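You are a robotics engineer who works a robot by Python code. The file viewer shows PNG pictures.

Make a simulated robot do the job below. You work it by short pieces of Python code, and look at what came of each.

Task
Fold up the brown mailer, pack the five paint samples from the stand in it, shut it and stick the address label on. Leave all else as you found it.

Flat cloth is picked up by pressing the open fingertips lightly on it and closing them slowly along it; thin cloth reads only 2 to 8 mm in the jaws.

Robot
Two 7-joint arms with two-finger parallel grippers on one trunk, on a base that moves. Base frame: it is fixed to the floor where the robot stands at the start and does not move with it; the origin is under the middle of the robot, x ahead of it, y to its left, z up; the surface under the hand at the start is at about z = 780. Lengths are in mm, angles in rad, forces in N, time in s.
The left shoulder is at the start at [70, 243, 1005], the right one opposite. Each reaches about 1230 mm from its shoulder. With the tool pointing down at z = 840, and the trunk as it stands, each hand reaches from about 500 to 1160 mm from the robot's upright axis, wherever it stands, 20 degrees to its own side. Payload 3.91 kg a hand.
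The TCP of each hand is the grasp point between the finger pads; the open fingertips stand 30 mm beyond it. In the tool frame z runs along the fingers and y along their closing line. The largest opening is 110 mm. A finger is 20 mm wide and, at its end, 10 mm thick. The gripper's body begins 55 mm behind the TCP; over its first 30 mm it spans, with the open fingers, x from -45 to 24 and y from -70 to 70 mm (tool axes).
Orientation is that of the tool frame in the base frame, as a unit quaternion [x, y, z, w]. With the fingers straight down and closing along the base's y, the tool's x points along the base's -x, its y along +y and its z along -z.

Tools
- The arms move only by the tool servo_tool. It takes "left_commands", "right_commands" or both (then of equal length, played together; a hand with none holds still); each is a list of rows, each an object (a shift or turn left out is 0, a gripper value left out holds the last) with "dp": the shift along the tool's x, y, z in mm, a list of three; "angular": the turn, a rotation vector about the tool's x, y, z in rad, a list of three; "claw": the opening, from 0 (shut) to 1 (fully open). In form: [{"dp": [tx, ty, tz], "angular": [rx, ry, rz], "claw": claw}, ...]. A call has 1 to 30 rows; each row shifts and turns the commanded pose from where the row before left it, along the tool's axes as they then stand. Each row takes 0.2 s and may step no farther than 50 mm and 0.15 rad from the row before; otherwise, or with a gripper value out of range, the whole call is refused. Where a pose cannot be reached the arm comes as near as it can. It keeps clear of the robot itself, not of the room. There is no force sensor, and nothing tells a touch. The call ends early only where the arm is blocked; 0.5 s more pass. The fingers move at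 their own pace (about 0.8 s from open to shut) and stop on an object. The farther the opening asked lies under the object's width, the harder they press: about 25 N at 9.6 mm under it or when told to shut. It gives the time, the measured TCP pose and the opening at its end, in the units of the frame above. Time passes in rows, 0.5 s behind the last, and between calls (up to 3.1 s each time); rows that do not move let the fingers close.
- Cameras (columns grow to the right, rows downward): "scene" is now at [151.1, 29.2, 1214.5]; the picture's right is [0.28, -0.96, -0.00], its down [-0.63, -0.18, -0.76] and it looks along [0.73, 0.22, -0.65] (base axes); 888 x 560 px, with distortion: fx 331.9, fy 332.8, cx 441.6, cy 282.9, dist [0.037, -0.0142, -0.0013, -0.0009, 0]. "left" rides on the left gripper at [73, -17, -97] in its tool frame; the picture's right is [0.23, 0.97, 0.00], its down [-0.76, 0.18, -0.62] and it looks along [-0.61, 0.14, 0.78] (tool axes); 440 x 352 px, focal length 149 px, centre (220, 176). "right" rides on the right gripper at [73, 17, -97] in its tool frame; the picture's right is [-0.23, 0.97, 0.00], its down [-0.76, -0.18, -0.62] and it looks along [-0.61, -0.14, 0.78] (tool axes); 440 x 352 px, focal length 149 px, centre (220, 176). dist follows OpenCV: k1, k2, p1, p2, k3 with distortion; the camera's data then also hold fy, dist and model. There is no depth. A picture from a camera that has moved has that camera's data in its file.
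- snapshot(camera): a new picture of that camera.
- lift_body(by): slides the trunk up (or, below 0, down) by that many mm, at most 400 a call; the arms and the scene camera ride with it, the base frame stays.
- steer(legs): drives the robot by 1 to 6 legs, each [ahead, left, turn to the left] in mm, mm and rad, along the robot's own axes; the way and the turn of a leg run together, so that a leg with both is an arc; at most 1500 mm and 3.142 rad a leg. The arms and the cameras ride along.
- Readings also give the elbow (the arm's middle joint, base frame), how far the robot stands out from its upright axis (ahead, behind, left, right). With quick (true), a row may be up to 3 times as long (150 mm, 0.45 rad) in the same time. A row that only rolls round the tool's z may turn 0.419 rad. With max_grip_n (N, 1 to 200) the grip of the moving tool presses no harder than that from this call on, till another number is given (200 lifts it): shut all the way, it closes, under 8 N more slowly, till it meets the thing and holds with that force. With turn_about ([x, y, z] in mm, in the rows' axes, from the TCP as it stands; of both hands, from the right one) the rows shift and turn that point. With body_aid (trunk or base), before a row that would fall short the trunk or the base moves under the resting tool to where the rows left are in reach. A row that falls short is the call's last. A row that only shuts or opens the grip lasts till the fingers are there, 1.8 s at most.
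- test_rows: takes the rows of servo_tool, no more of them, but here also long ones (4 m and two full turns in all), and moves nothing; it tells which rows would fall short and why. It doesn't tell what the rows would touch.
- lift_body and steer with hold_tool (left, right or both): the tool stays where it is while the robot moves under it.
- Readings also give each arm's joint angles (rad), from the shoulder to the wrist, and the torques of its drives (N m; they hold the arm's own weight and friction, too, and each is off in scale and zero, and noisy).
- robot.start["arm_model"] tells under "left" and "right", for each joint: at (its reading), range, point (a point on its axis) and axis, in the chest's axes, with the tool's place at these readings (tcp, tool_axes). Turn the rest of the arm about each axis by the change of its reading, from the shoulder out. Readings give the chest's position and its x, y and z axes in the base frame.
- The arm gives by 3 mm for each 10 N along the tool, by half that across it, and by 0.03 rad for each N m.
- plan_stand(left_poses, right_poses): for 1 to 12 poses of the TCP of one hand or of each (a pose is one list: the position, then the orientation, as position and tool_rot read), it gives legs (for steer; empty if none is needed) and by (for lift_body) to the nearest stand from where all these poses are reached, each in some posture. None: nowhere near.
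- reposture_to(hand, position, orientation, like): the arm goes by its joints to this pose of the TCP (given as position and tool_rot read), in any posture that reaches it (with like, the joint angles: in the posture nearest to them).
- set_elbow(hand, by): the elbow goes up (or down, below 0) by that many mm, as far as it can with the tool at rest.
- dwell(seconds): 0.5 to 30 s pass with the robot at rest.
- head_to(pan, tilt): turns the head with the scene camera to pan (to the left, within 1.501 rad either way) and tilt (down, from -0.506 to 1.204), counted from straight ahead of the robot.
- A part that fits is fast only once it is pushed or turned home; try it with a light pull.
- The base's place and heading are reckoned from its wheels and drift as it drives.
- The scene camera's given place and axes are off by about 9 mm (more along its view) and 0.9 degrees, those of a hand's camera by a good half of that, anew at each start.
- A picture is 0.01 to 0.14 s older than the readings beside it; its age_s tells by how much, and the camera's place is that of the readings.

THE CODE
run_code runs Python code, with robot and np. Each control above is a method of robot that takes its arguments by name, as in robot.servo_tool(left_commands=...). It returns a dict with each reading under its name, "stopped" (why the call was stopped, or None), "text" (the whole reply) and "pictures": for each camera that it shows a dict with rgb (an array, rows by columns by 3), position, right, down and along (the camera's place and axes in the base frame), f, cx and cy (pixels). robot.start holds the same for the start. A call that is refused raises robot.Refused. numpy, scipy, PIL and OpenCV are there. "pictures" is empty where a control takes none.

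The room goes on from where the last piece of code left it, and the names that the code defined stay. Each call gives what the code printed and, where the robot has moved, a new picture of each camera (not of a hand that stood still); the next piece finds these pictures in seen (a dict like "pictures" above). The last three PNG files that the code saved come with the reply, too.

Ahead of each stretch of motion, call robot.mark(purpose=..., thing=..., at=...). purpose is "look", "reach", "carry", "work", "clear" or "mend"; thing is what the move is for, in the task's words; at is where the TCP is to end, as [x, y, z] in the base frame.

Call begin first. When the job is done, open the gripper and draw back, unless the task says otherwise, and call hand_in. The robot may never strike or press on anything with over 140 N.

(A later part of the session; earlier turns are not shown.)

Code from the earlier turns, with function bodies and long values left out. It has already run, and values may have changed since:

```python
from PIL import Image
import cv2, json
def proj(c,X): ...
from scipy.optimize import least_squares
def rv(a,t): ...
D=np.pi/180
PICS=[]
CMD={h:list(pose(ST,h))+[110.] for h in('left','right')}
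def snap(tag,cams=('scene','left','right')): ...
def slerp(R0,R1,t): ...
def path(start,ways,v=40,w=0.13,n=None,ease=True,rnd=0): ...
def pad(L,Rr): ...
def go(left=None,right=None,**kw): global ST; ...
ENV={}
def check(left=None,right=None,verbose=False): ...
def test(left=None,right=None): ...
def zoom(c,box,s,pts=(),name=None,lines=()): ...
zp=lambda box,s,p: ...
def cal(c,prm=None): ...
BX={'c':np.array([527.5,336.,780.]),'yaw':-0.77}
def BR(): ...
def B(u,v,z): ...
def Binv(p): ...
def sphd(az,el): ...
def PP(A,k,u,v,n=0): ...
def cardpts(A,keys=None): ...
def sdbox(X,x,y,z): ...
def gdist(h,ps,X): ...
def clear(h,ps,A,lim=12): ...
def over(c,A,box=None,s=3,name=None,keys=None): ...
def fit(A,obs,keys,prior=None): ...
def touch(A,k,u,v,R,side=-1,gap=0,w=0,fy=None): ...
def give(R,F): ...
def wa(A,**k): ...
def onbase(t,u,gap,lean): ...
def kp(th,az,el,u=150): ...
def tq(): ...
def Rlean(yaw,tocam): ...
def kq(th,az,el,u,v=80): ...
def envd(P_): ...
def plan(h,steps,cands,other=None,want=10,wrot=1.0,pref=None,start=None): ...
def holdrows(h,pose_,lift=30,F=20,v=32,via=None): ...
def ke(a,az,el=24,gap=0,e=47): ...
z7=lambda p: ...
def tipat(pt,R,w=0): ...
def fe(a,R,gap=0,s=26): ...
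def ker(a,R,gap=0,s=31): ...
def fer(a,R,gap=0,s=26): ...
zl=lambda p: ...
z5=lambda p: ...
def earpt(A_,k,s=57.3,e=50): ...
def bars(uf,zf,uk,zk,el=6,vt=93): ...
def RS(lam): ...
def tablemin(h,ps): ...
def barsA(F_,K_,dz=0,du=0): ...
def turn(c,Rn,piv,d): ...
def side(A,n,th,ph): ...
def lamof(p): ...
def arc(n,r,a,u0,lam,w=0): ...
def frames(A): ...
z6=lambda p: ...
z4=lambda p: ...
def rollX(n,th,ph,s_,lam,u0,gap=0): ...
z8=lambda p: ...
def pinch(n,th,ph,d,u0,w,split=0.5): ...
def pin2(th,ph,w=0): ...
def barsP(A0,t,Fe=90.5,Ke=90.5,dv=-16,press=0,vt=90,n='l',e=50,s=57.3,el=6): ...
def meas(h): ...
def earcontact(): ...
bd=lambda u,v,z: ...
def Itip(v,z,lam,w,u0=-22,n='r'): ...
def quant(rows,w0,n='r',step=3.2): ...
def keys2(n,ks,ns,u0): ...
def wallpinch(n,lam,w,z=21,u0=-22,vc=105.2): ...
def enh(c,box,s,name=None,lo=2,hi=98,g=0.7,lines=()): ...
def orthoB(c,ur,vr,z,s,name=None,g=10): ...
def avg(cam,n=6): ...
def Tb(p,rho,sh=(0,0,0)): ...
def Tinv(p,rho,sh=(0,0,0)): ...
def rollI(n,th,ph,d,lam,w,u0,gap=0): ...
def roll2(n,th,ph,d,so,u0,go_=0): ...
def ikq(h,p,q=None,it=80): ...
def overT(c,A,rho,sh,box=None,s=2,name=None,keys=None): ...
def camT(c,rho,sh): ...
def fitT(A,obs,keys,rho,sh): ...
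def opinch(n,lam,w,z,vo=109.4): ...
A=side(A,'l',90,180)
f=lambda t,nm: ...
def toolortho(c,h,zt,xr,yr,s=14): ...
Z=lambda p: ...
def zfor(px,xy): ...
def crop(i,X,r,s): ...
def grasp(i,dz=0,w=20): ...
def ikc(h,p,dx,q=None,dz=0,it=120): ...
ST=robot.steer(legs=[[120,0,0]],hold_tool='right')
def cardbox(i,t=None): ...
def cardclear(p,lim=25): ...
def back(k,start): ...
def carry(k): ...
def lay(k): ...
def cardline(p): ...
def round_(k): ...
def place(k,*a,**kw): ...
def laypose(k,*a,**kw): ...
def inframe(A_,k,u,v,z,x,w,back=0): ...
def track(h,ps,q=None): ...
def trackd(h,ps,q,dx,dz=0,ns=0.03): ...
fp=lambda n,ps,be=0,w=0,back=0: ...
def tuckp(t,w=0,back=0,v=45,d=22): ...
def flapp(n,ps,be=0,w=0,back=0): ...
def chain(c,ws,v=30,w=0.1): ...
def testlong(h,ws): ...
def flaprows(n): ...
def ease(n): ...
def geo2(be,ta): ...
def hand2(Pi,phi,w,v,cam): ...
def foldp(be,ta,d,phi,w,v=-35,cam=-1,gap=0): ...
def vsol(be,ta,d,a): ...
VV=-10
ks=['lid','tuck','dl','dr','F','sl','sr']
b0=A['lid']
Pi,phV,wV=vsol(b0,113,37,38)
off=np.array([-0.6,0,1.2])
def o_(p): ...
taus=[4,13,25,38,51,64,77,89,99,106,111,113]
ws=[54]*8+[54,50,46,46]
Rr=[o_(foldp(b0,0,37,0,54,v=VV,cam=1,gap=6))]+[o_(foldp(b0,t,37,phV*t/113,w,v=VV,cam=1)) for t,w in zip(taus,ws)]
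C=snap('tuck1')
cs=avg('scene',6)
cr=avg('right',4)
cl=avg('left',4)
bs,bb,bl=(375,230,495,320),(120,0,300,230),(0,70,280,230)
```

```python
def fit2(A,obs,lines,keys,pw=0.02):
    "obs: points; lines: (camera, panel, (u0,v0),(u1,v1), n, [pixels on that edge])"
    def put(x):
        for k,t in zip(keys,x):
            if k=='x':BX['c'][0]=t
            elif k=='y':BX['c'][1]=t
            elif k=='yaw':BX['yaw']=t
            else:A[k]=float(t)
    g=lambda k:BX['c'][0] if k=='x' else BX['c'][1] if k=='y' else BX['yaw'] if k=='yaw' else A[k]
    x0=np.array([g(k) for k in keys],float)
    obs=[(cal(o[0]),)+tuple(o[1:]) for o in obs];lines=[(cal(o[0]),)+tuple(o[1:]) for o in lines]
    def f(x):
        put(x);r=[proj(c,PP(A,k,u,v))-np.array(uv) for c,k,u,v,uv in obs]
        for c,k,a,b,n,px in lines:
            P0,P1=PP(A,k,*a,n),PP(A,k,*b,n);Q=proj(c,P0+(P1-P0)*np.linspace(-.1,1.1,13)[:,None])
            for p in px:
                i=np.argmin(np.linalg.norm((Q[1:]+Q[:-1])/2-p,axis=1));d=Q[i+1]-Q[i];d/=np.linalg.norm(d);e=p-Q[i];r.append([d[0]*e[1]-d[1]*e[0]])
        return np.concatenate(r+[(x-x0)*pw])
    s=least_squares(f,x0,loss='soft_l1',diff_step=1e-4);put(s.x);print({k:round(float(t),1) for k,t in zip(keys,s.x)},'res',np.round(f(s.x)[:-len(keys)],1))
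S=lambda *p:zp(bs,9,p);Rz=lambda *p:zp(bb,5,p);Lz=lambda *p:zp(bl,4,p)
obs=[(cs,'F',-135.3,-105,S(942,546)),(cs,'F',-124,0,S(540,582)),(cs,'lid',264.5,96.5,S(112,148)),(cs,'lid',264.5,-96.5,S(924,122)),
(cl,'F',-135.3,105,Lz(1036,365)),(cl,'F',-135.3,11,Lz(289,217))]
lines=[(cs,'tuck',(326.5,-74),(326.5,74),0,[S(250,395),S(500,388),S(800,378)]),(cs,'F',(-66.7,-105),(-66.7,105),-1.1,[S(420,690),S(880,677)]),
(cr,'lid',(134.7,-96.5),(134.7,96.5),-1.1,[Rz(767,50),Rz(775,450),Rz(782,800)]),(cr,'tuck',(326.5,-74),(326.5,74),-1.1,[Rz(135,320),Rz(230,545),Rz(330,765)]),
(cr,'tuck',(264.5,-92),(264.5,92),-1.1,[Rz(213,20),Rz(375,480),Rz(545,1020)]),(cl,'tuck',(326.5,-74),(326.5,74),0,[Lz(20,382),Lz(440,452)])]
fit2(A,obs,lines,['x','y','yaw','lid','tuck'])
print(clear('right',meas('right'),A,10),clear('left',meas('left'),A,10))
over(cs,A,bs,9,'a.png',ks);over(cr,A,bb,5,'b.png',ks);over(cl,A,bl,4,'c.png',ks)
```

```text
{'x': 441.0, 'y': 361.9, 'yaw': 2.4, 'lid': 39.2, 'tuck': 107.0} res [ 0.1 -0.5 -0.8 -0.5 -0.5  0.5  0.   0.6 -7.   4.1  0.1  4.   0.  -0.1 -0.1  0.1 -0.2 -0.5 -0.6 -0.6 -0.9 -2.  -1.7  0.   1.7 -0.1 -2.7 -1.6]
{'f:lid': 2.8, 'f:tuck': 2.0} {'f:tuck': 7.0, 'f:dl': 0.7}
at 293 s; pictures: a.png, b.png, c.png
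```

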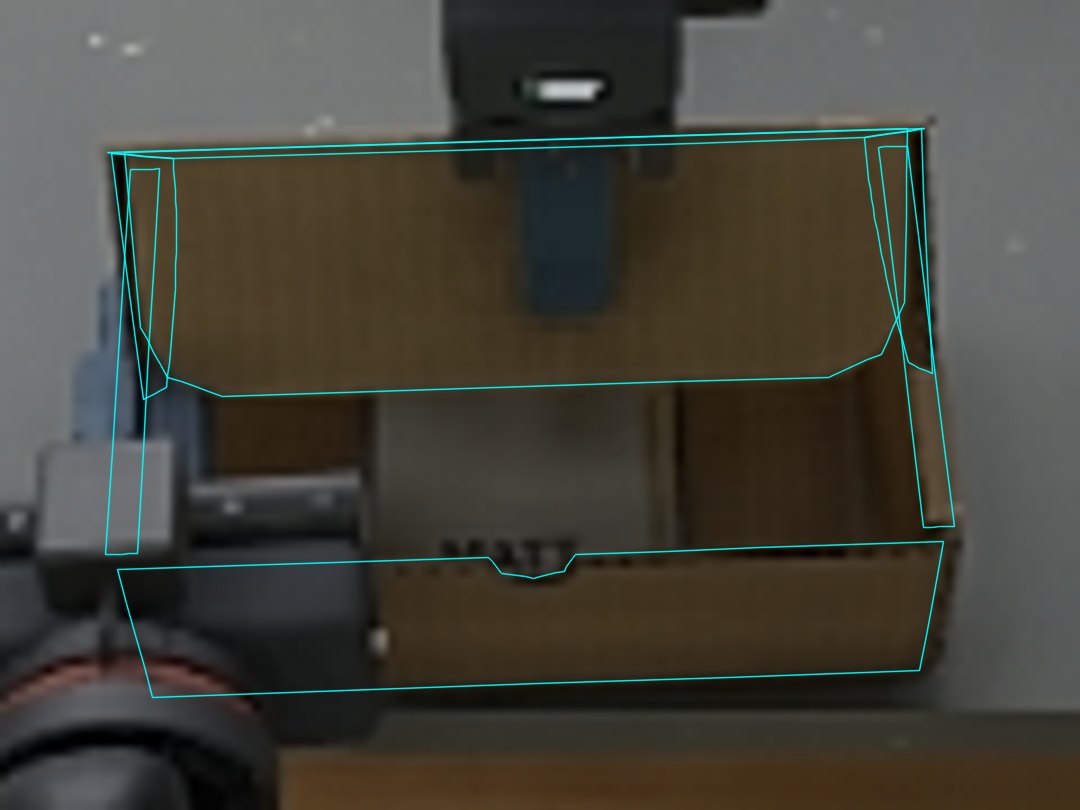

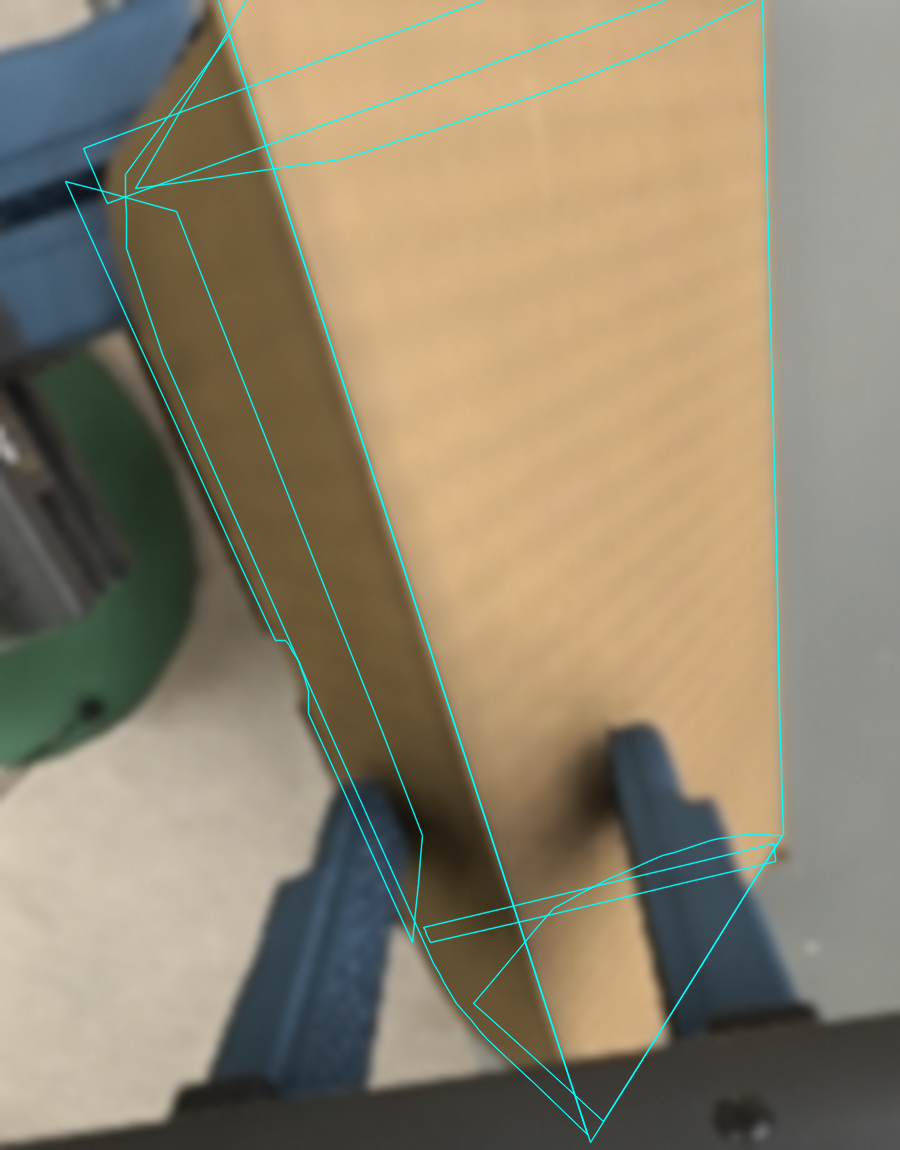

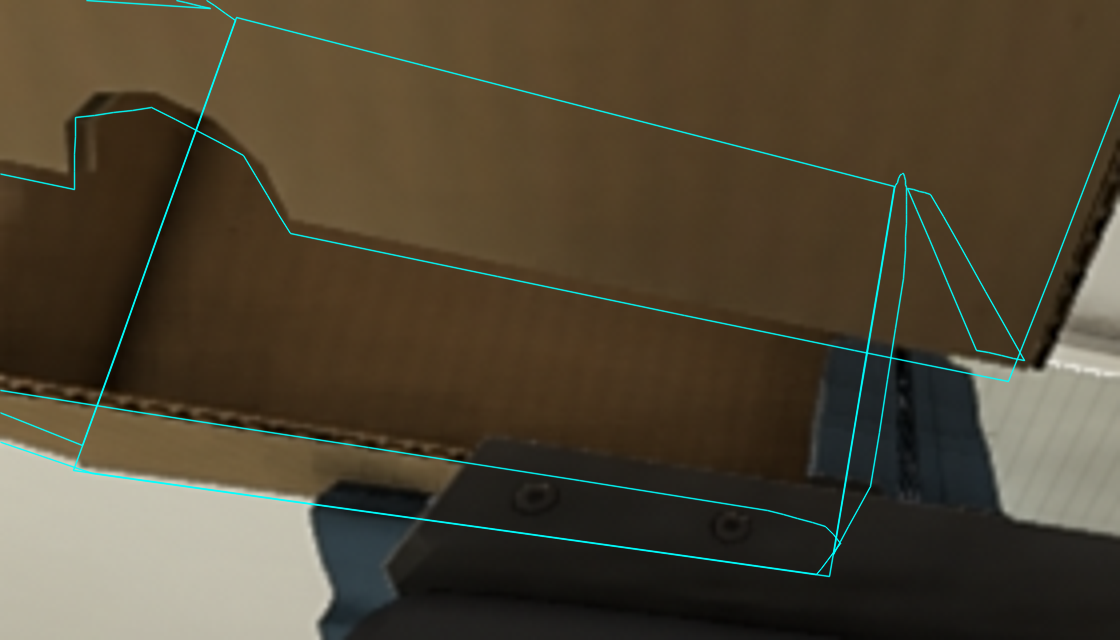

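```python
X=np.array([790,-110,850.])
cand=[]
for i,c in enumerate(PICS):
    cc=cal(c);d=X-cc['position']
    if d@cc['along']<50: continue
    p=proj(cc,X);H_,W_=c['rgb'].shape[:2]
    if not(8<p[0]<W_-8 and 8<p[1]<H_-8): continue
    if c['name']!='scene' and p[1]>200 and 60<p[0]<400: continue
    px=c['rgb'][int(p[1])-1:int(p[1])+2,int(p[0])-1:int(p[0])+2].reshape(-1,3).mean(0)
    cand.append((cc['f']/np.linalg.norm(d)/(d@cc['along']/np.linalg.norm(d)),i,c['name'],c['tag'],np.round(cc['position']),np.round(px)))
cand.sort(key=lambda t:-t[0])
seen_=[]
for t in cand:
    if t[5].mean()<110: continue
    if any(np.linalg.norm(t[4]-s)<25 for s in seen_): continue
    seen_.append(t[4]);print(round(t[0],2),t[1:])
    if len(seen_)>24: break
print({k:(t.data.min(0).round(),t.data.max(0).round()) for k,t in ENV.items()})
```

```text
0.55 (8, 'right', 'hover', array([476., 266., 980.]), array([161., 158., 148.]))
0.53 (50, 'right', 'K170', array([326.,  56., 870.]), array([172., 167., 147.]))
0.5 (0, 'scene', 'start', array([ 163.,   30., 1213.]), array([141., 141., 129.]))
0.44 (1, 'right', 'start', array([ 644., -139., 1177.]), array([214., 210., 198.]))
0.36 (43, 'left', 'Kfree', array([575., 533., 948.]), array([157., 155., 151.]))
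0.35 (3, 'scene', 'stand', array([  53.,  338., 1486.]), array([130., 128., 116.]))
0.34 (166, 'scene', 'cards', array([ -33.,  338., 1489.]), array([119., 156., 142.]))
0.33 (34, 'left', 'under', array([583., 544., 926.]), array([205., 177., 138.]))
0.32 (24, 'scene', 'slid', array([-153.,  339., 1486.]), array([136., 135., 123.]))
0.31 (85, 'left', 'bars2', array([441., 561., 930.]), array([143., 117.,  81.]))
0.3 (79, 'left', 'bars0', array([444., 566., 962.]), array([139., 115.,  80.]))
0.22 (5, 'right', 'stand', array([ 545.,  198., 1477.]), array([218., 215., 200.]))
0.18 (195, 'left', 'flap1', array([476., 650., 953.]), array([157., 156., 151.]))
0.16 (150, 'left', 'a', array([329., 746., 935.]), array([153., 122.,  86.]))
{'sheet': (array([ 480., -420.,  783.]), array([ 682.,    8., 1042.])), 'stand': (array([668., 508., 780.]), array([832., 642., 868.])), 'disp': (array([ 735., -150.,  780.]), array([870., -45., 890.])), 'wall': (array([ 905., -500.,  780.]), array([ 965.,  900., 1400.]))}
at 293 s; pictures: none, as the robot has not moved
```

```python
def sheet_(idx,X,r,s,name):
    ims=[]
    for i in idx:
        b_,im=crop(i,X,r,s);im=im.copy();cv2.putText(im,str(i)+str(b_),(5,20),0,.6,(255,0,0),2);ims.append(im)
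    while len(ims)%2: ims.append(ims[0]*0)
    Image.fromarray(np.vstack([np.hstack(ims[i:i+2]) for i in range(0,len(ims),2)])).save(name)
sheet_([1,8,43,3],[800,-110,830],45,6,'a.png')
idx=[i for i,c in enumerate(PICS) if c['tag'] in('flap0','flap1','tuck0','tuck1','flap2') and c['name']=='right'];print(idx)
sheet_(idx[:2]+idx[3:5],[800,-110,830],45,6,'b.png')
sheet_([5,195,193 if PICS[193]['name']=='scene' else 194,34],[800,-110,830],45,6,'c.png')
```

```text
[193, 196, 199, 205, 211]
at 293 s; pictures: a.png, b.png, c.png
```

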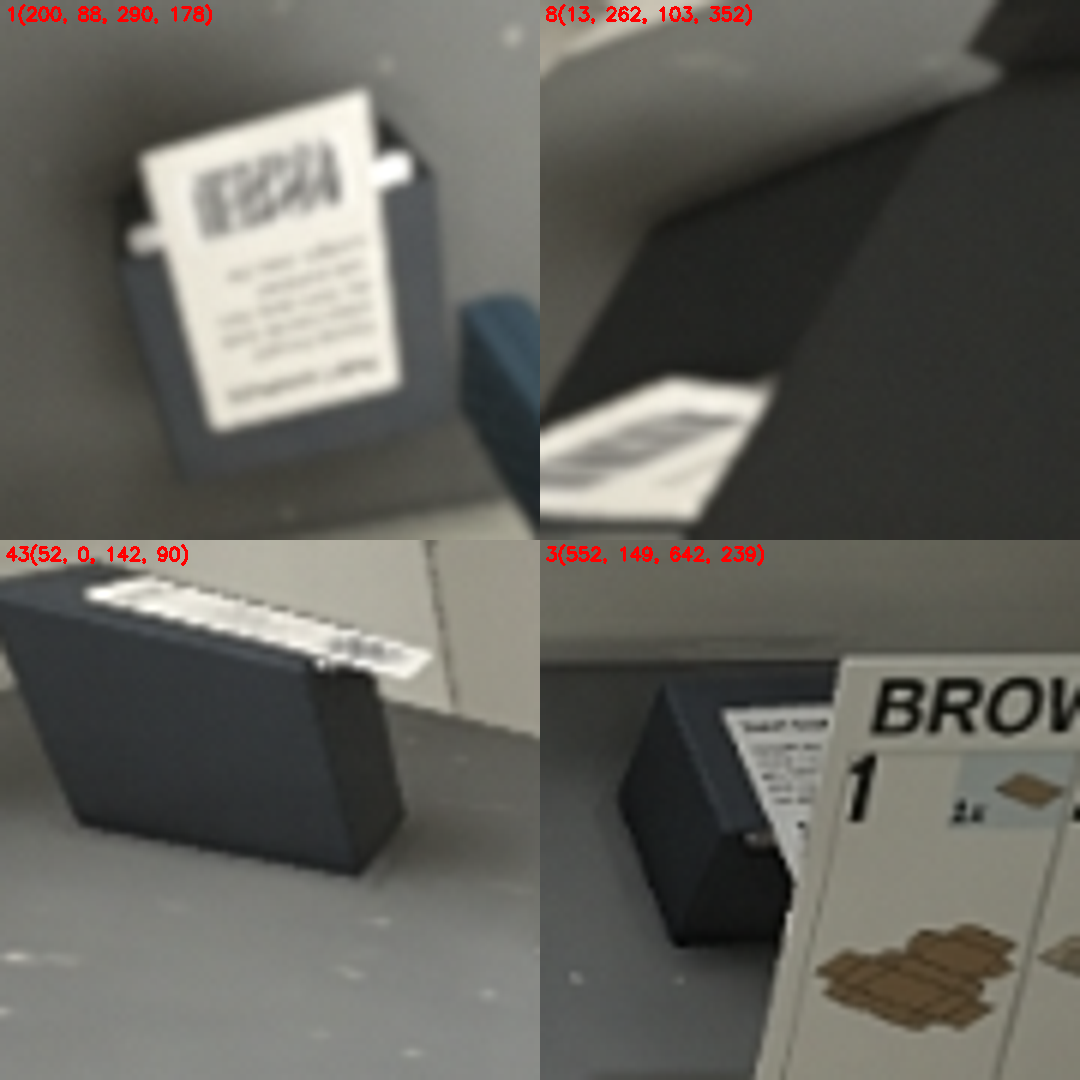

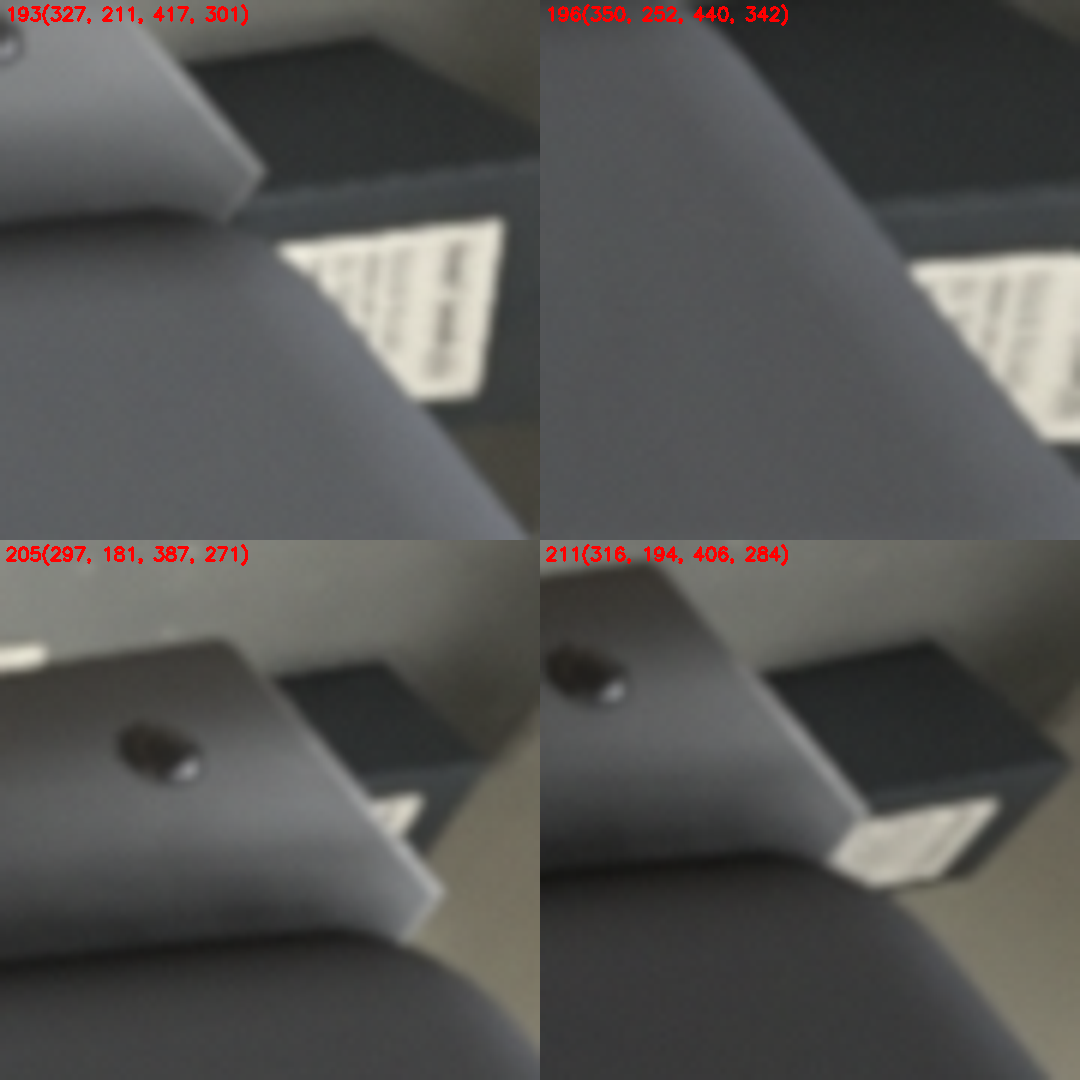

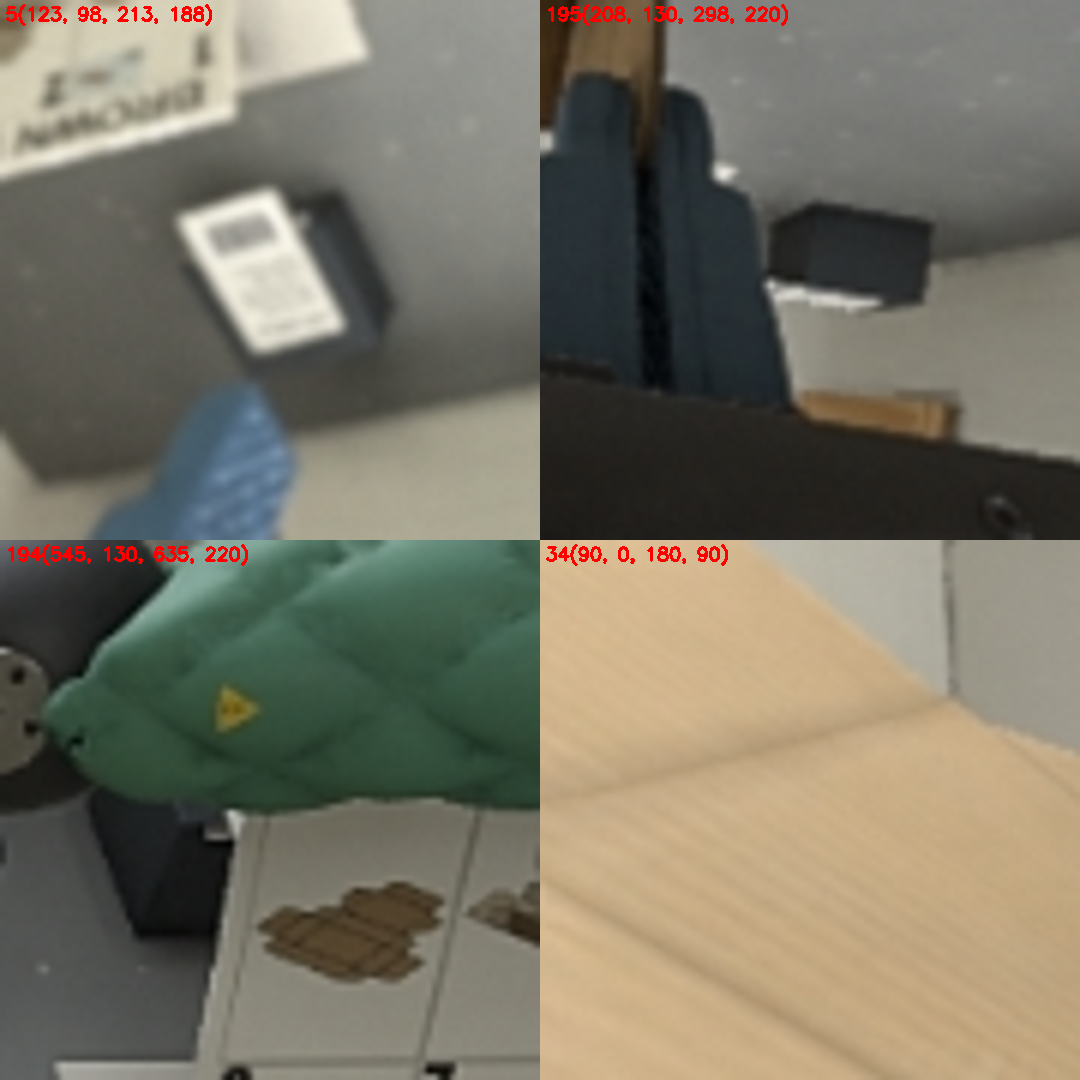

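```python
def rotH(p,db):
    H=PP(A,'lid',134.7,0);Rm=rv(bd(0,-1,0),db*D);return [H+Rm@(p[0]-H),Rm@p[1],p[2]]
def side(az,tilt,roll=0):
    "fingers along azimuth az, pointing down by tilt, closing upright, camera on the hand's left"
    z=sphd(az,-tilt);x=sphd(az+90,0);R=np.column_stack([x,np.cross(z,x),z]);return R@rv([0,0,1],roll*D)
l0=[CMD['left'][0].copy(),CMD['left'][1],12]
l1=[l0[0]-l0[1][:,2]*62+[0,3,0],l0[1],12]
lw=[B(-135,200,150),side(-30,15),30]
lm=[B(-128,140,125),slerp(l0[1],lw[1],.35),18]
L=[l0]+quant(path(l0,[l1,lm,lw],rnd=12),12,'l')
r0=[CMD['right'][0]+CMD['right'][1][:,1]*0,CMD['right'][1],46]
c_=bd(np.cos(phV*D),0,np.sin(phV*D))
r1=[r0[0]+c_*0.8,r0[1],41.5]
dbs=ease(7)*16
Rr=[r0]*4+[r1]+[rotH(r1,d) for d in dbs]
bes=[39]*5+list(39+dbs)
Lp,Rp,n=pad(L,Rr)
for i in range(n):
    A_=wa(A,lid=bes[min(i,len(bes)-1)],tuck=108 if i<4 else 113,dl=92 if i<2 else 86)
    print(i,np.round(Binv(Lp[i][0])),clear('left',Lp[i],A_,20),clear('right',Rp[i],A_,15))
print(tablemin('left',L));check(L,Rr);test(L,Rr)
```

```text
0 [-30.  95.  98.] {'f:tuck': 6.3, 'f:dl': 5.4, 'f:ol': 15.3, 'f:sl': 15.3, 'f:il': 15.5} {'f:lid': 2.2, 'f:tuck': 3.1}
1 [-43.  95.  99.] {'f:tuck': 6.2, 'f:dl': 4.8, 'f:ol': 17.1, 'f:sl': 17.1, 'f:il': 17.3} {'f:lid': 2.2, 'f:tuck': 3.1}
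2 [-71.  96. 103.] {'f:tuck': 8.4, 'f:dl': 2.3} {'f:lid': 2.2, 'f:tuck': 3.1}
3 [-95. 101. 107.] {'f:tuck': 17.4, 'f:dl': 18.0} {'f:lid': 2.2, 'f:tuck': 3.1}
4 [-102.  110.  111.] {} {'f:lid': 0.8, 'f:tuck': 4.1}
5 [-109.  117.  115.] {} {'f:lid': 0.8, 'f:tuck': 4.1}
6 [-116.  126.  119.] {} {'f:lid': 0.8, 'f:tuck': 4.1}
7 [-123.  135.  123.] {} {'f:lid': 0.8, 'f:tuck': 4.1}
8 [-128.  142.  126.] {} {'f:lid': 0.8, 'f:tuck': 4.1}
9 [-129.  149.  129.] {} {'f:lid': 0.8, 'f:tuck': 4.1}
10 [-129.  156.  132.] {} {'f:lid': 0.8, 'f:tuck': 4.1}
11 [-131.  161.  134.] {} {'f:lid': 0.8, 'f:tuck': 4.1}
12 [-131.  168.  137.] {} {'f:lid': 0.8, 'f:tuck': 4.1}
13 [-132.  174.  140.] {} {'f:lid': 0.8, 'f:tuck': 4.1}
14 [-133.  180.  142.] {} {'f:lid': 0.8, 'f:tuck': 4.1}
15 [-133.  187.  145.] {} {'f:lid': 0.8, 'f:tuck': 4.1}
16 [-134.  193.  148.] {} {'f:lid': 0.8, 'f:tuck': 4.1}
17 [-134.  198.  150.] {} {'f:lid': 0.8, 'f:tuck': 4.1}
18 [-135.  200.  150.] {} {'f:lid': 0.8, 'f:tuck': 4.1}
52.3
19 rows {'left ikerr': (-0.0, 18), 'left margin': (0.06, 17), 'left zmin': (791.71, 0), 'left body zmin': (791.71, 0), 'left sheet': (402.15, 0), 'left stand': (234.28, 0), 'left disp': (569.43, 0), 'left wall': (505.78, 0), 'right ikerr': (-0.0, 18), 'right margin': (0.35, 11), 'right zmin': (887.0, 11), 'right body zmin': (953.95, 11), 'right sheet': (264.62, 18), 'right stand': (261.08, 0), 'right disp': (433.81, 18), 'right wall': (415.89, 4), 'hands': (35.26, 0)}
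{'left': array([ 0.52,  1.28, -1.42,  2.45, -0.8 , -0.73,  0.14]), 'right': array([ 1.45,  0.5 , -1.89,  2.16, -2.22,  1.37,  0.2 ])}
every row is in reach
at 293 s; pictures: scene
```

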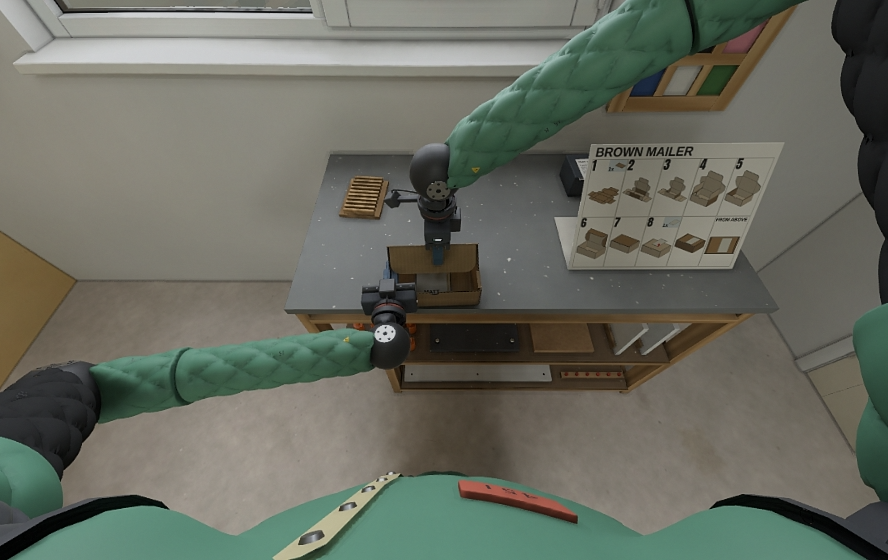

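```python
lw=[B(-105,215,150),side(-33,15),30]
lm=[B(-118,145,125),slerp(l0[1],lw[1],.35),18]
L=[l0]+quant(path(l0,[l1,lm,lw],rnd=12),12,'l')
r1=[r0[0]+c_*1.2,r0[1],38.5]
dbs=ease(8)*15.5
Rr=[r0]*4+[r1]+[rotH(r1,d) for d in dbs]
check(L,Rr)
robot.mark(purpose='work',thing='lid of the brown mailer',at=[float(x) for x in Rr[-1][0]])
r=go(L,Rr)
A['lid']=55;A['tuck']=113;A['dl']=A['dr']=87
C=snap('tuck2')
over(C['scene'],A,(350,200,520,340),6,'a.png',ks);over(C['left'],A,None,2,'b.png',ks);over(C['right'],A,None,2,'c.png',ks)
```

```text
19 rows {'left ikerr': (-0.0, 18), 'left margin': (0.12, 18), 'left zmin': (791.71, 0), 'left body zmin': (791.71, 0), 'left sheet': (402.15, 0), 'left stand': (234.28, 0), 'left disp': (569.43, 0), 'left wall': (505.78, 0), 'right ikerr': (-0.0, 18), 'right margin': (0.36, 18), 'right zmin': (888.72, 12), 'right body zmin': (955.76, 12), 'right sheet': (264.46, 18), 'right stand': (261.08, 0), 'right disp': (434.02, 18), 'right wall': (415.49, 4), 'hands': (35.26, 0)}
{'left': array([ 0.58,  1.31, -1.42,  2.4 , -0.8 , -0.6 ,  0.2 ]), 'right': array([ 1.46,  0.51, -1.89,  2.16, -2.21,  1.36,  0.19])}
left p [325.3 573.7 930.1] err [-1.81  1.34 -0.1 ] rot err [-0.2  0.2 -0.1] w 30.0 q [ 0.91  1.31 -1.78  2.41 -0.86 -0.68  0.3 ]
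right p [401.6 350.  926.2] err [ 0.76 -0.79 -0.43] rot err [-0.2  0.4  0.4] w 39.7 q [ 1.8   0.34 -2.26  2.17 -2.11  1.04  0.42]
at 298 s; pictures: scene, right, left, a.png, b.png, c.png
```

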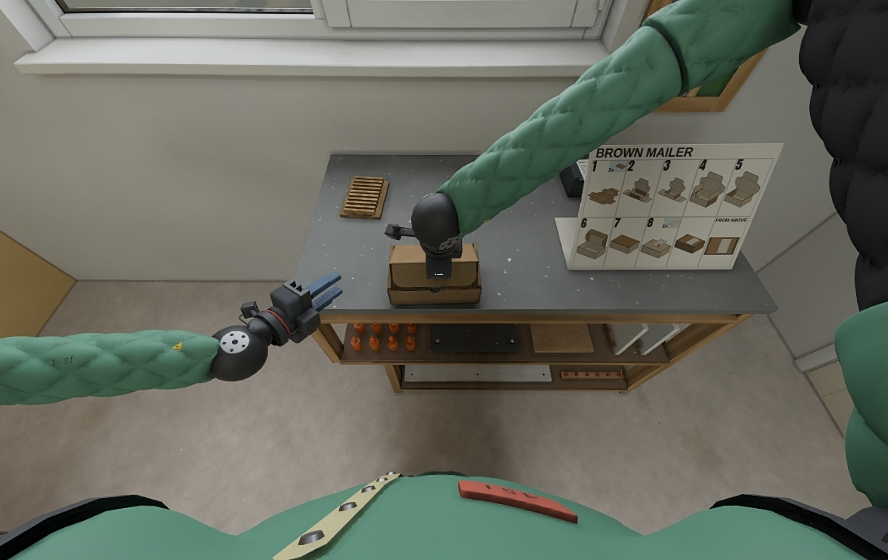

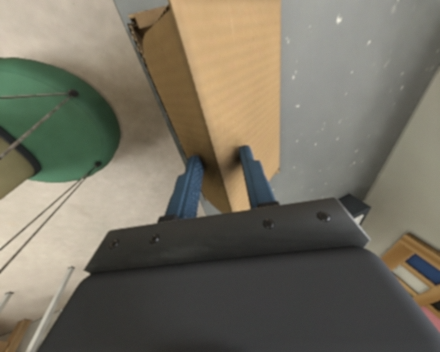

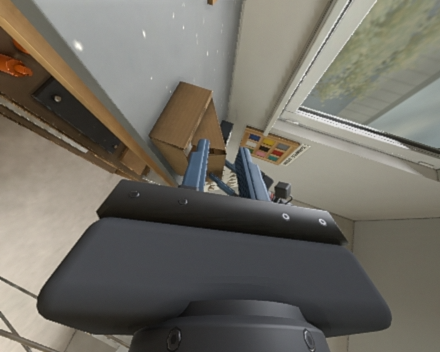

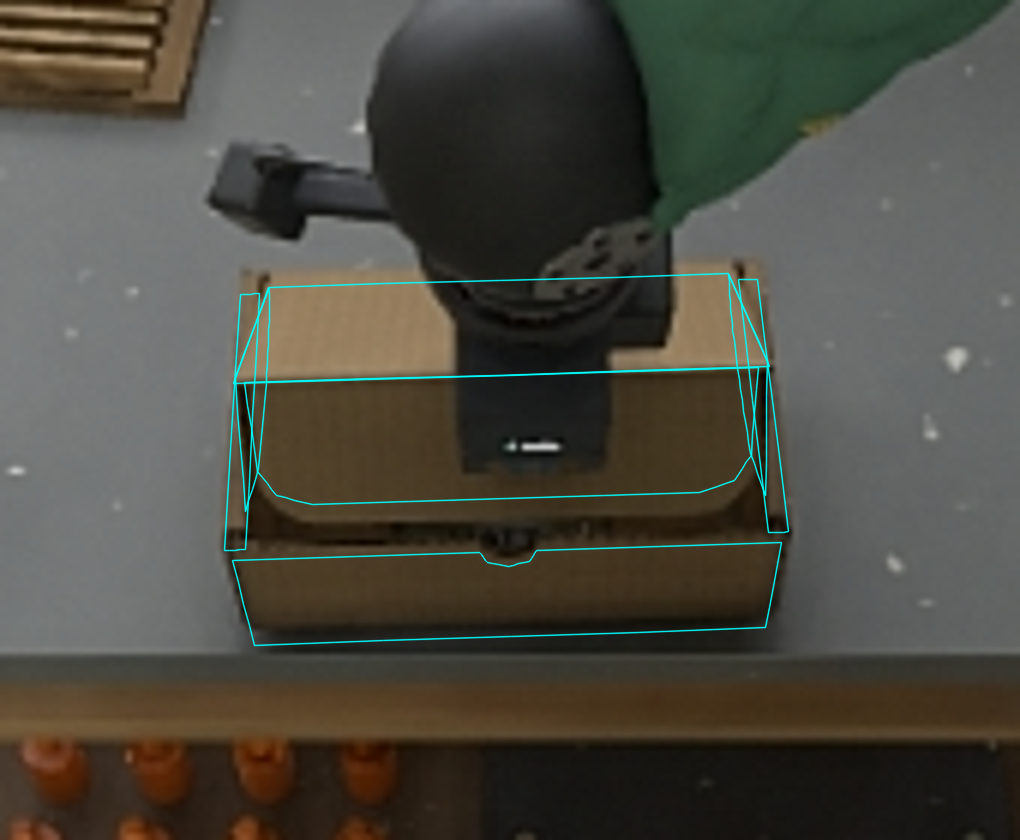

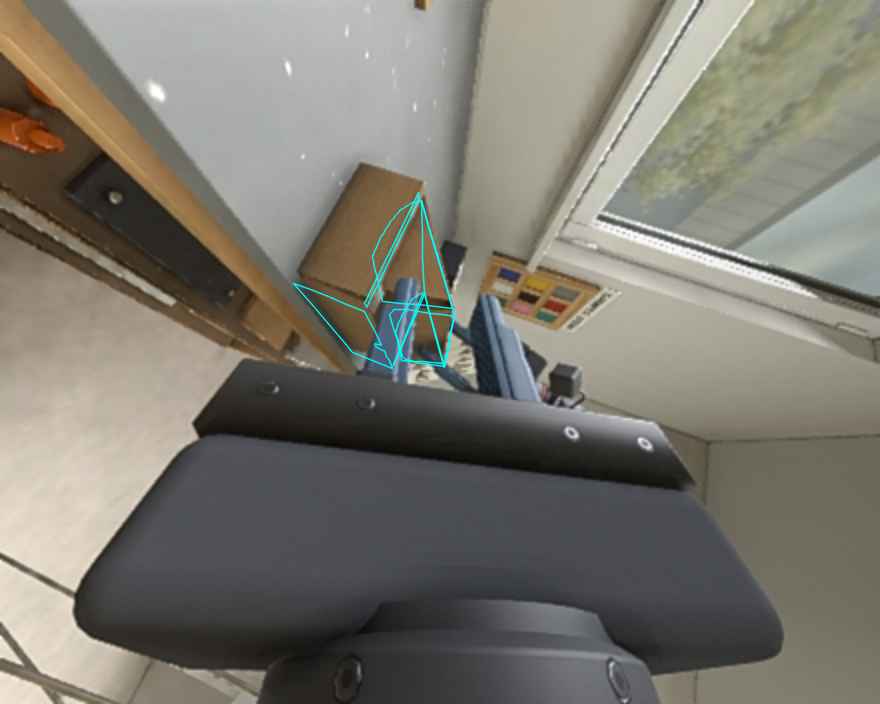

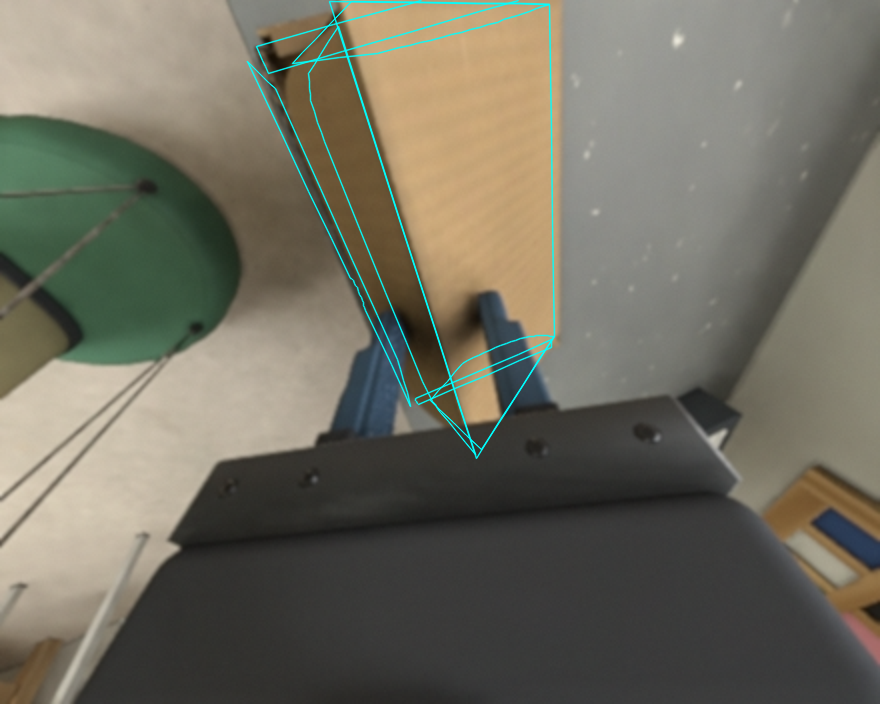

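```python
cs=avg('scene',6);cr=avg('right',4);cl=avg('left',4)
bs,bb,bl=(375,230,495,320),(110,0,300,230),(135,70,255,200)
enh(cs,bs,9,'a.png');enh(cr,bb,5,'b.png');enh(cl,bl,8,'c.png')
```

```text
at 298 s; pictures: a.png, b.png, c.png
```

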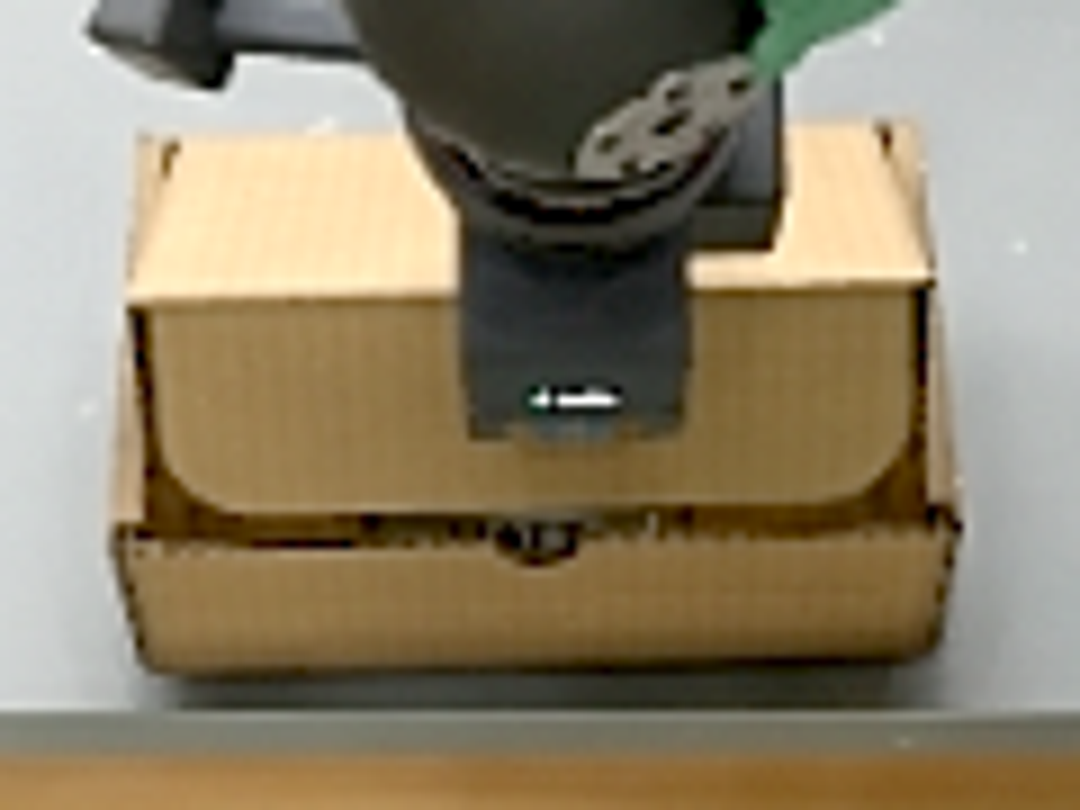

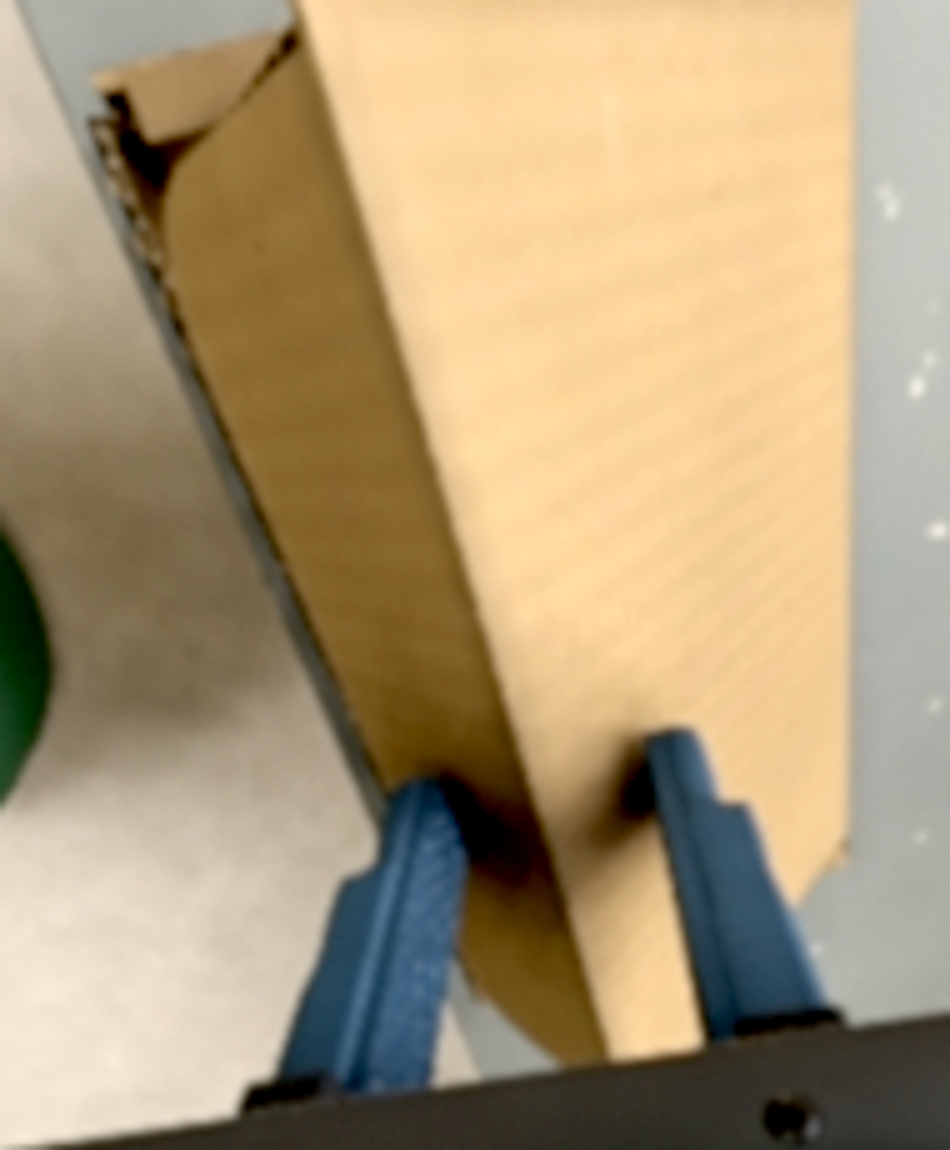

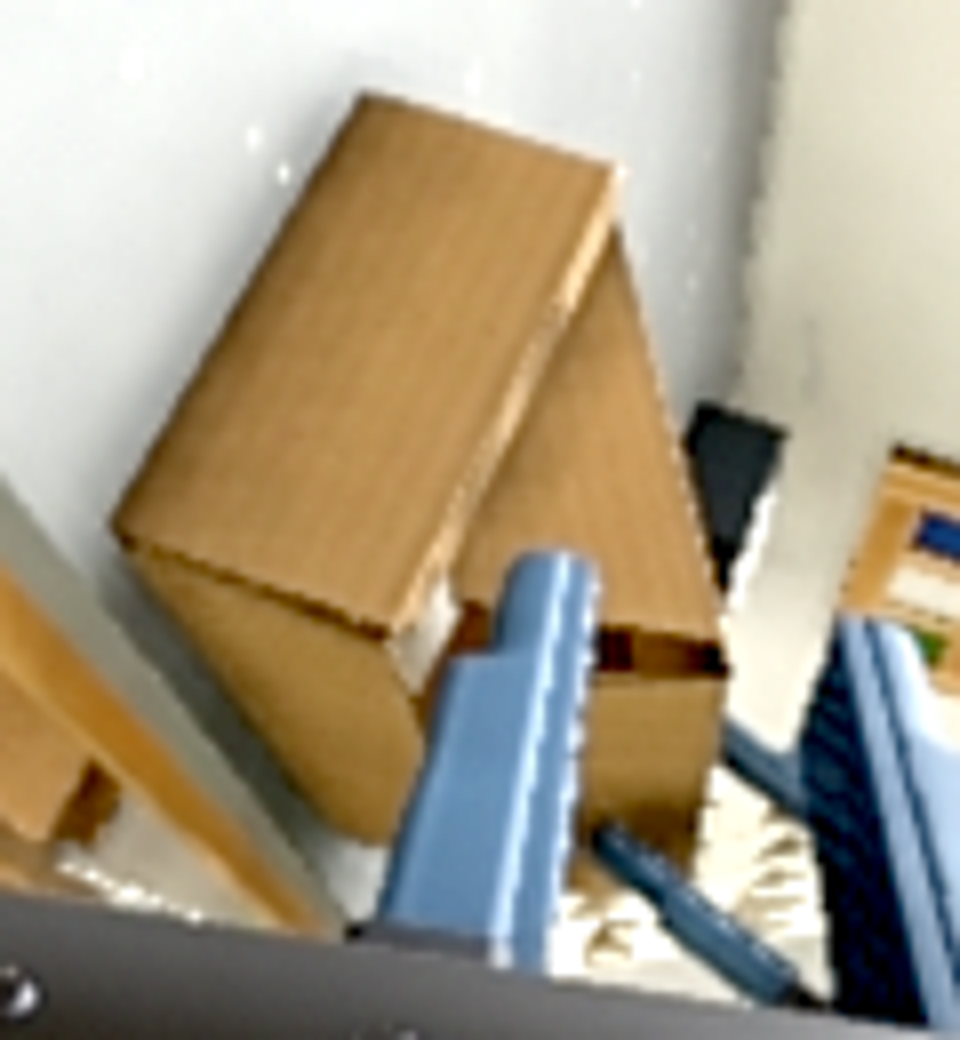

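```python
S=lambda *p:zp(bs,9,p);Rz=lambda *p:zp(bb,5,p);Lz=lambda *p:zp(bl,8,p)
obs=[(cs,'F',-135.3,-105,S(942,530)),(cs,'F',-135.3,105,S(128,545)),(cs,'F',-124,0,S(540,564)),(cs,'lid',264.5,96.5,S(130,303)),(cs,'lid',264.5,-96.5,S(930,283)),
(cr,'F',-135.3,105,Rz(98,120)),
(cl,'base',66.7,109.6,Lz(362,94)),(cl,'base',-66.7,109.6,Lz(110,528)),(cl,'ol',67.5,175.5,Lz(612,165)),(cl,'ol',-67.5,175.5,Lz(388,628)),(cl,'lid',264.5,96.5,Lz(724,668))]
lines=[(cs,'tuck',(326.5,-74),(326.5,74),0,[S(250,517),S(420,513),S(800,503)]),(cs,'F',(-66.7,-105),(-66.7,105),-1.1,[S(200,673),S(880,657)]),
(cs,'lid',(134.7,-96.5),(134.7,96.5),-1.1,[S(220,136),S(830,122)]),
(cr,'lid',(134.7,-96.5),(134.7,96.5),-1.1,[Rz(856,50),Rz(852,450),Rz(848,800)]),(cr,'tuck',(326.5,-74),(326.5,74),-1.1,[Rz(192,345),Rz(262,510),Rz(365,745)]),
(cr,'F',(-135.3,-105),(-135.3,105),-1.1,[Rz(140,260),Rz(180,350)]),
(cr,'tuck',(264.5,-92),(264.5,92),-1.1,[Rz(300,20),Rz(445,480),Rz(600,1020)])]
fit2(A,obs,lines,['x','y','yaw','lid','tuck'])
print(clear('right',meas('right'),A,10))
def tipinfo(A):
    H,T,dL,dT,nL,nT=geo2(A['lid'],A['tuck']);Fo=Binv(PP(A,'F',-135.3,30,1.1))[[0,2]]
    m=meas('right');pa=Binv(m[0]+m[1]@[0,m[2]/2,30])[[0,2]];pb=Binv(m[0]+m[1]@[0,-m[2]/2,30])[[0,2]]
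    if pa[0]<pb[0]: pa,pb=pb,pa
    print('T',T.round(1),'tip outer',(T+62*dT+1.1*nT).round(1),'F inner top',Fo.round(1),'A a,gap',(-(pa-T)@dL).round(1),((pa-T)@nL-1.1).round(1),'B d,gap',((pb-T)@dT).round(1),((pb-T)@nT-1.1).round(1))
tipinfo(A)
over(cs,A,bs,9,'a.png',ks);over(cr,A,bb,5,'b.png',ks);over(cl,A,bl,8,'c.png',ks+['ol'])
```

```text
{'x': 446.0, 'y': 363.4, 'yaw': 1.7, 'lid': 57.1, 'tuck': 98.7} res [-0.5  0.1 -1.3  0.5 -1.2 -0.1 -1.2 -0.  -1.1  0.3  0.1  0.8 -0.8 -0.1 -2.1  0.5 -0.3  1.4 -0.9  1.4  0.5  1.1  0.   0.   0.2  0.8  0.8  0.3  0.5 -0.5 -0.3 -0.3  0.4 -0.2 -0.4 -2.  -2.  -0.4  1.
 -0.3]
{'f:lid': 2.1, 'f:tuck': -0.0}
T [-43.4 138.8] tip outer [-69.3  82.4] F inner top [-68.   69.7] A a,gap 30.8 0.8 B d,gap 29.5 -2.4
at 298 s; pictures: a.png, b.png, c.png
```

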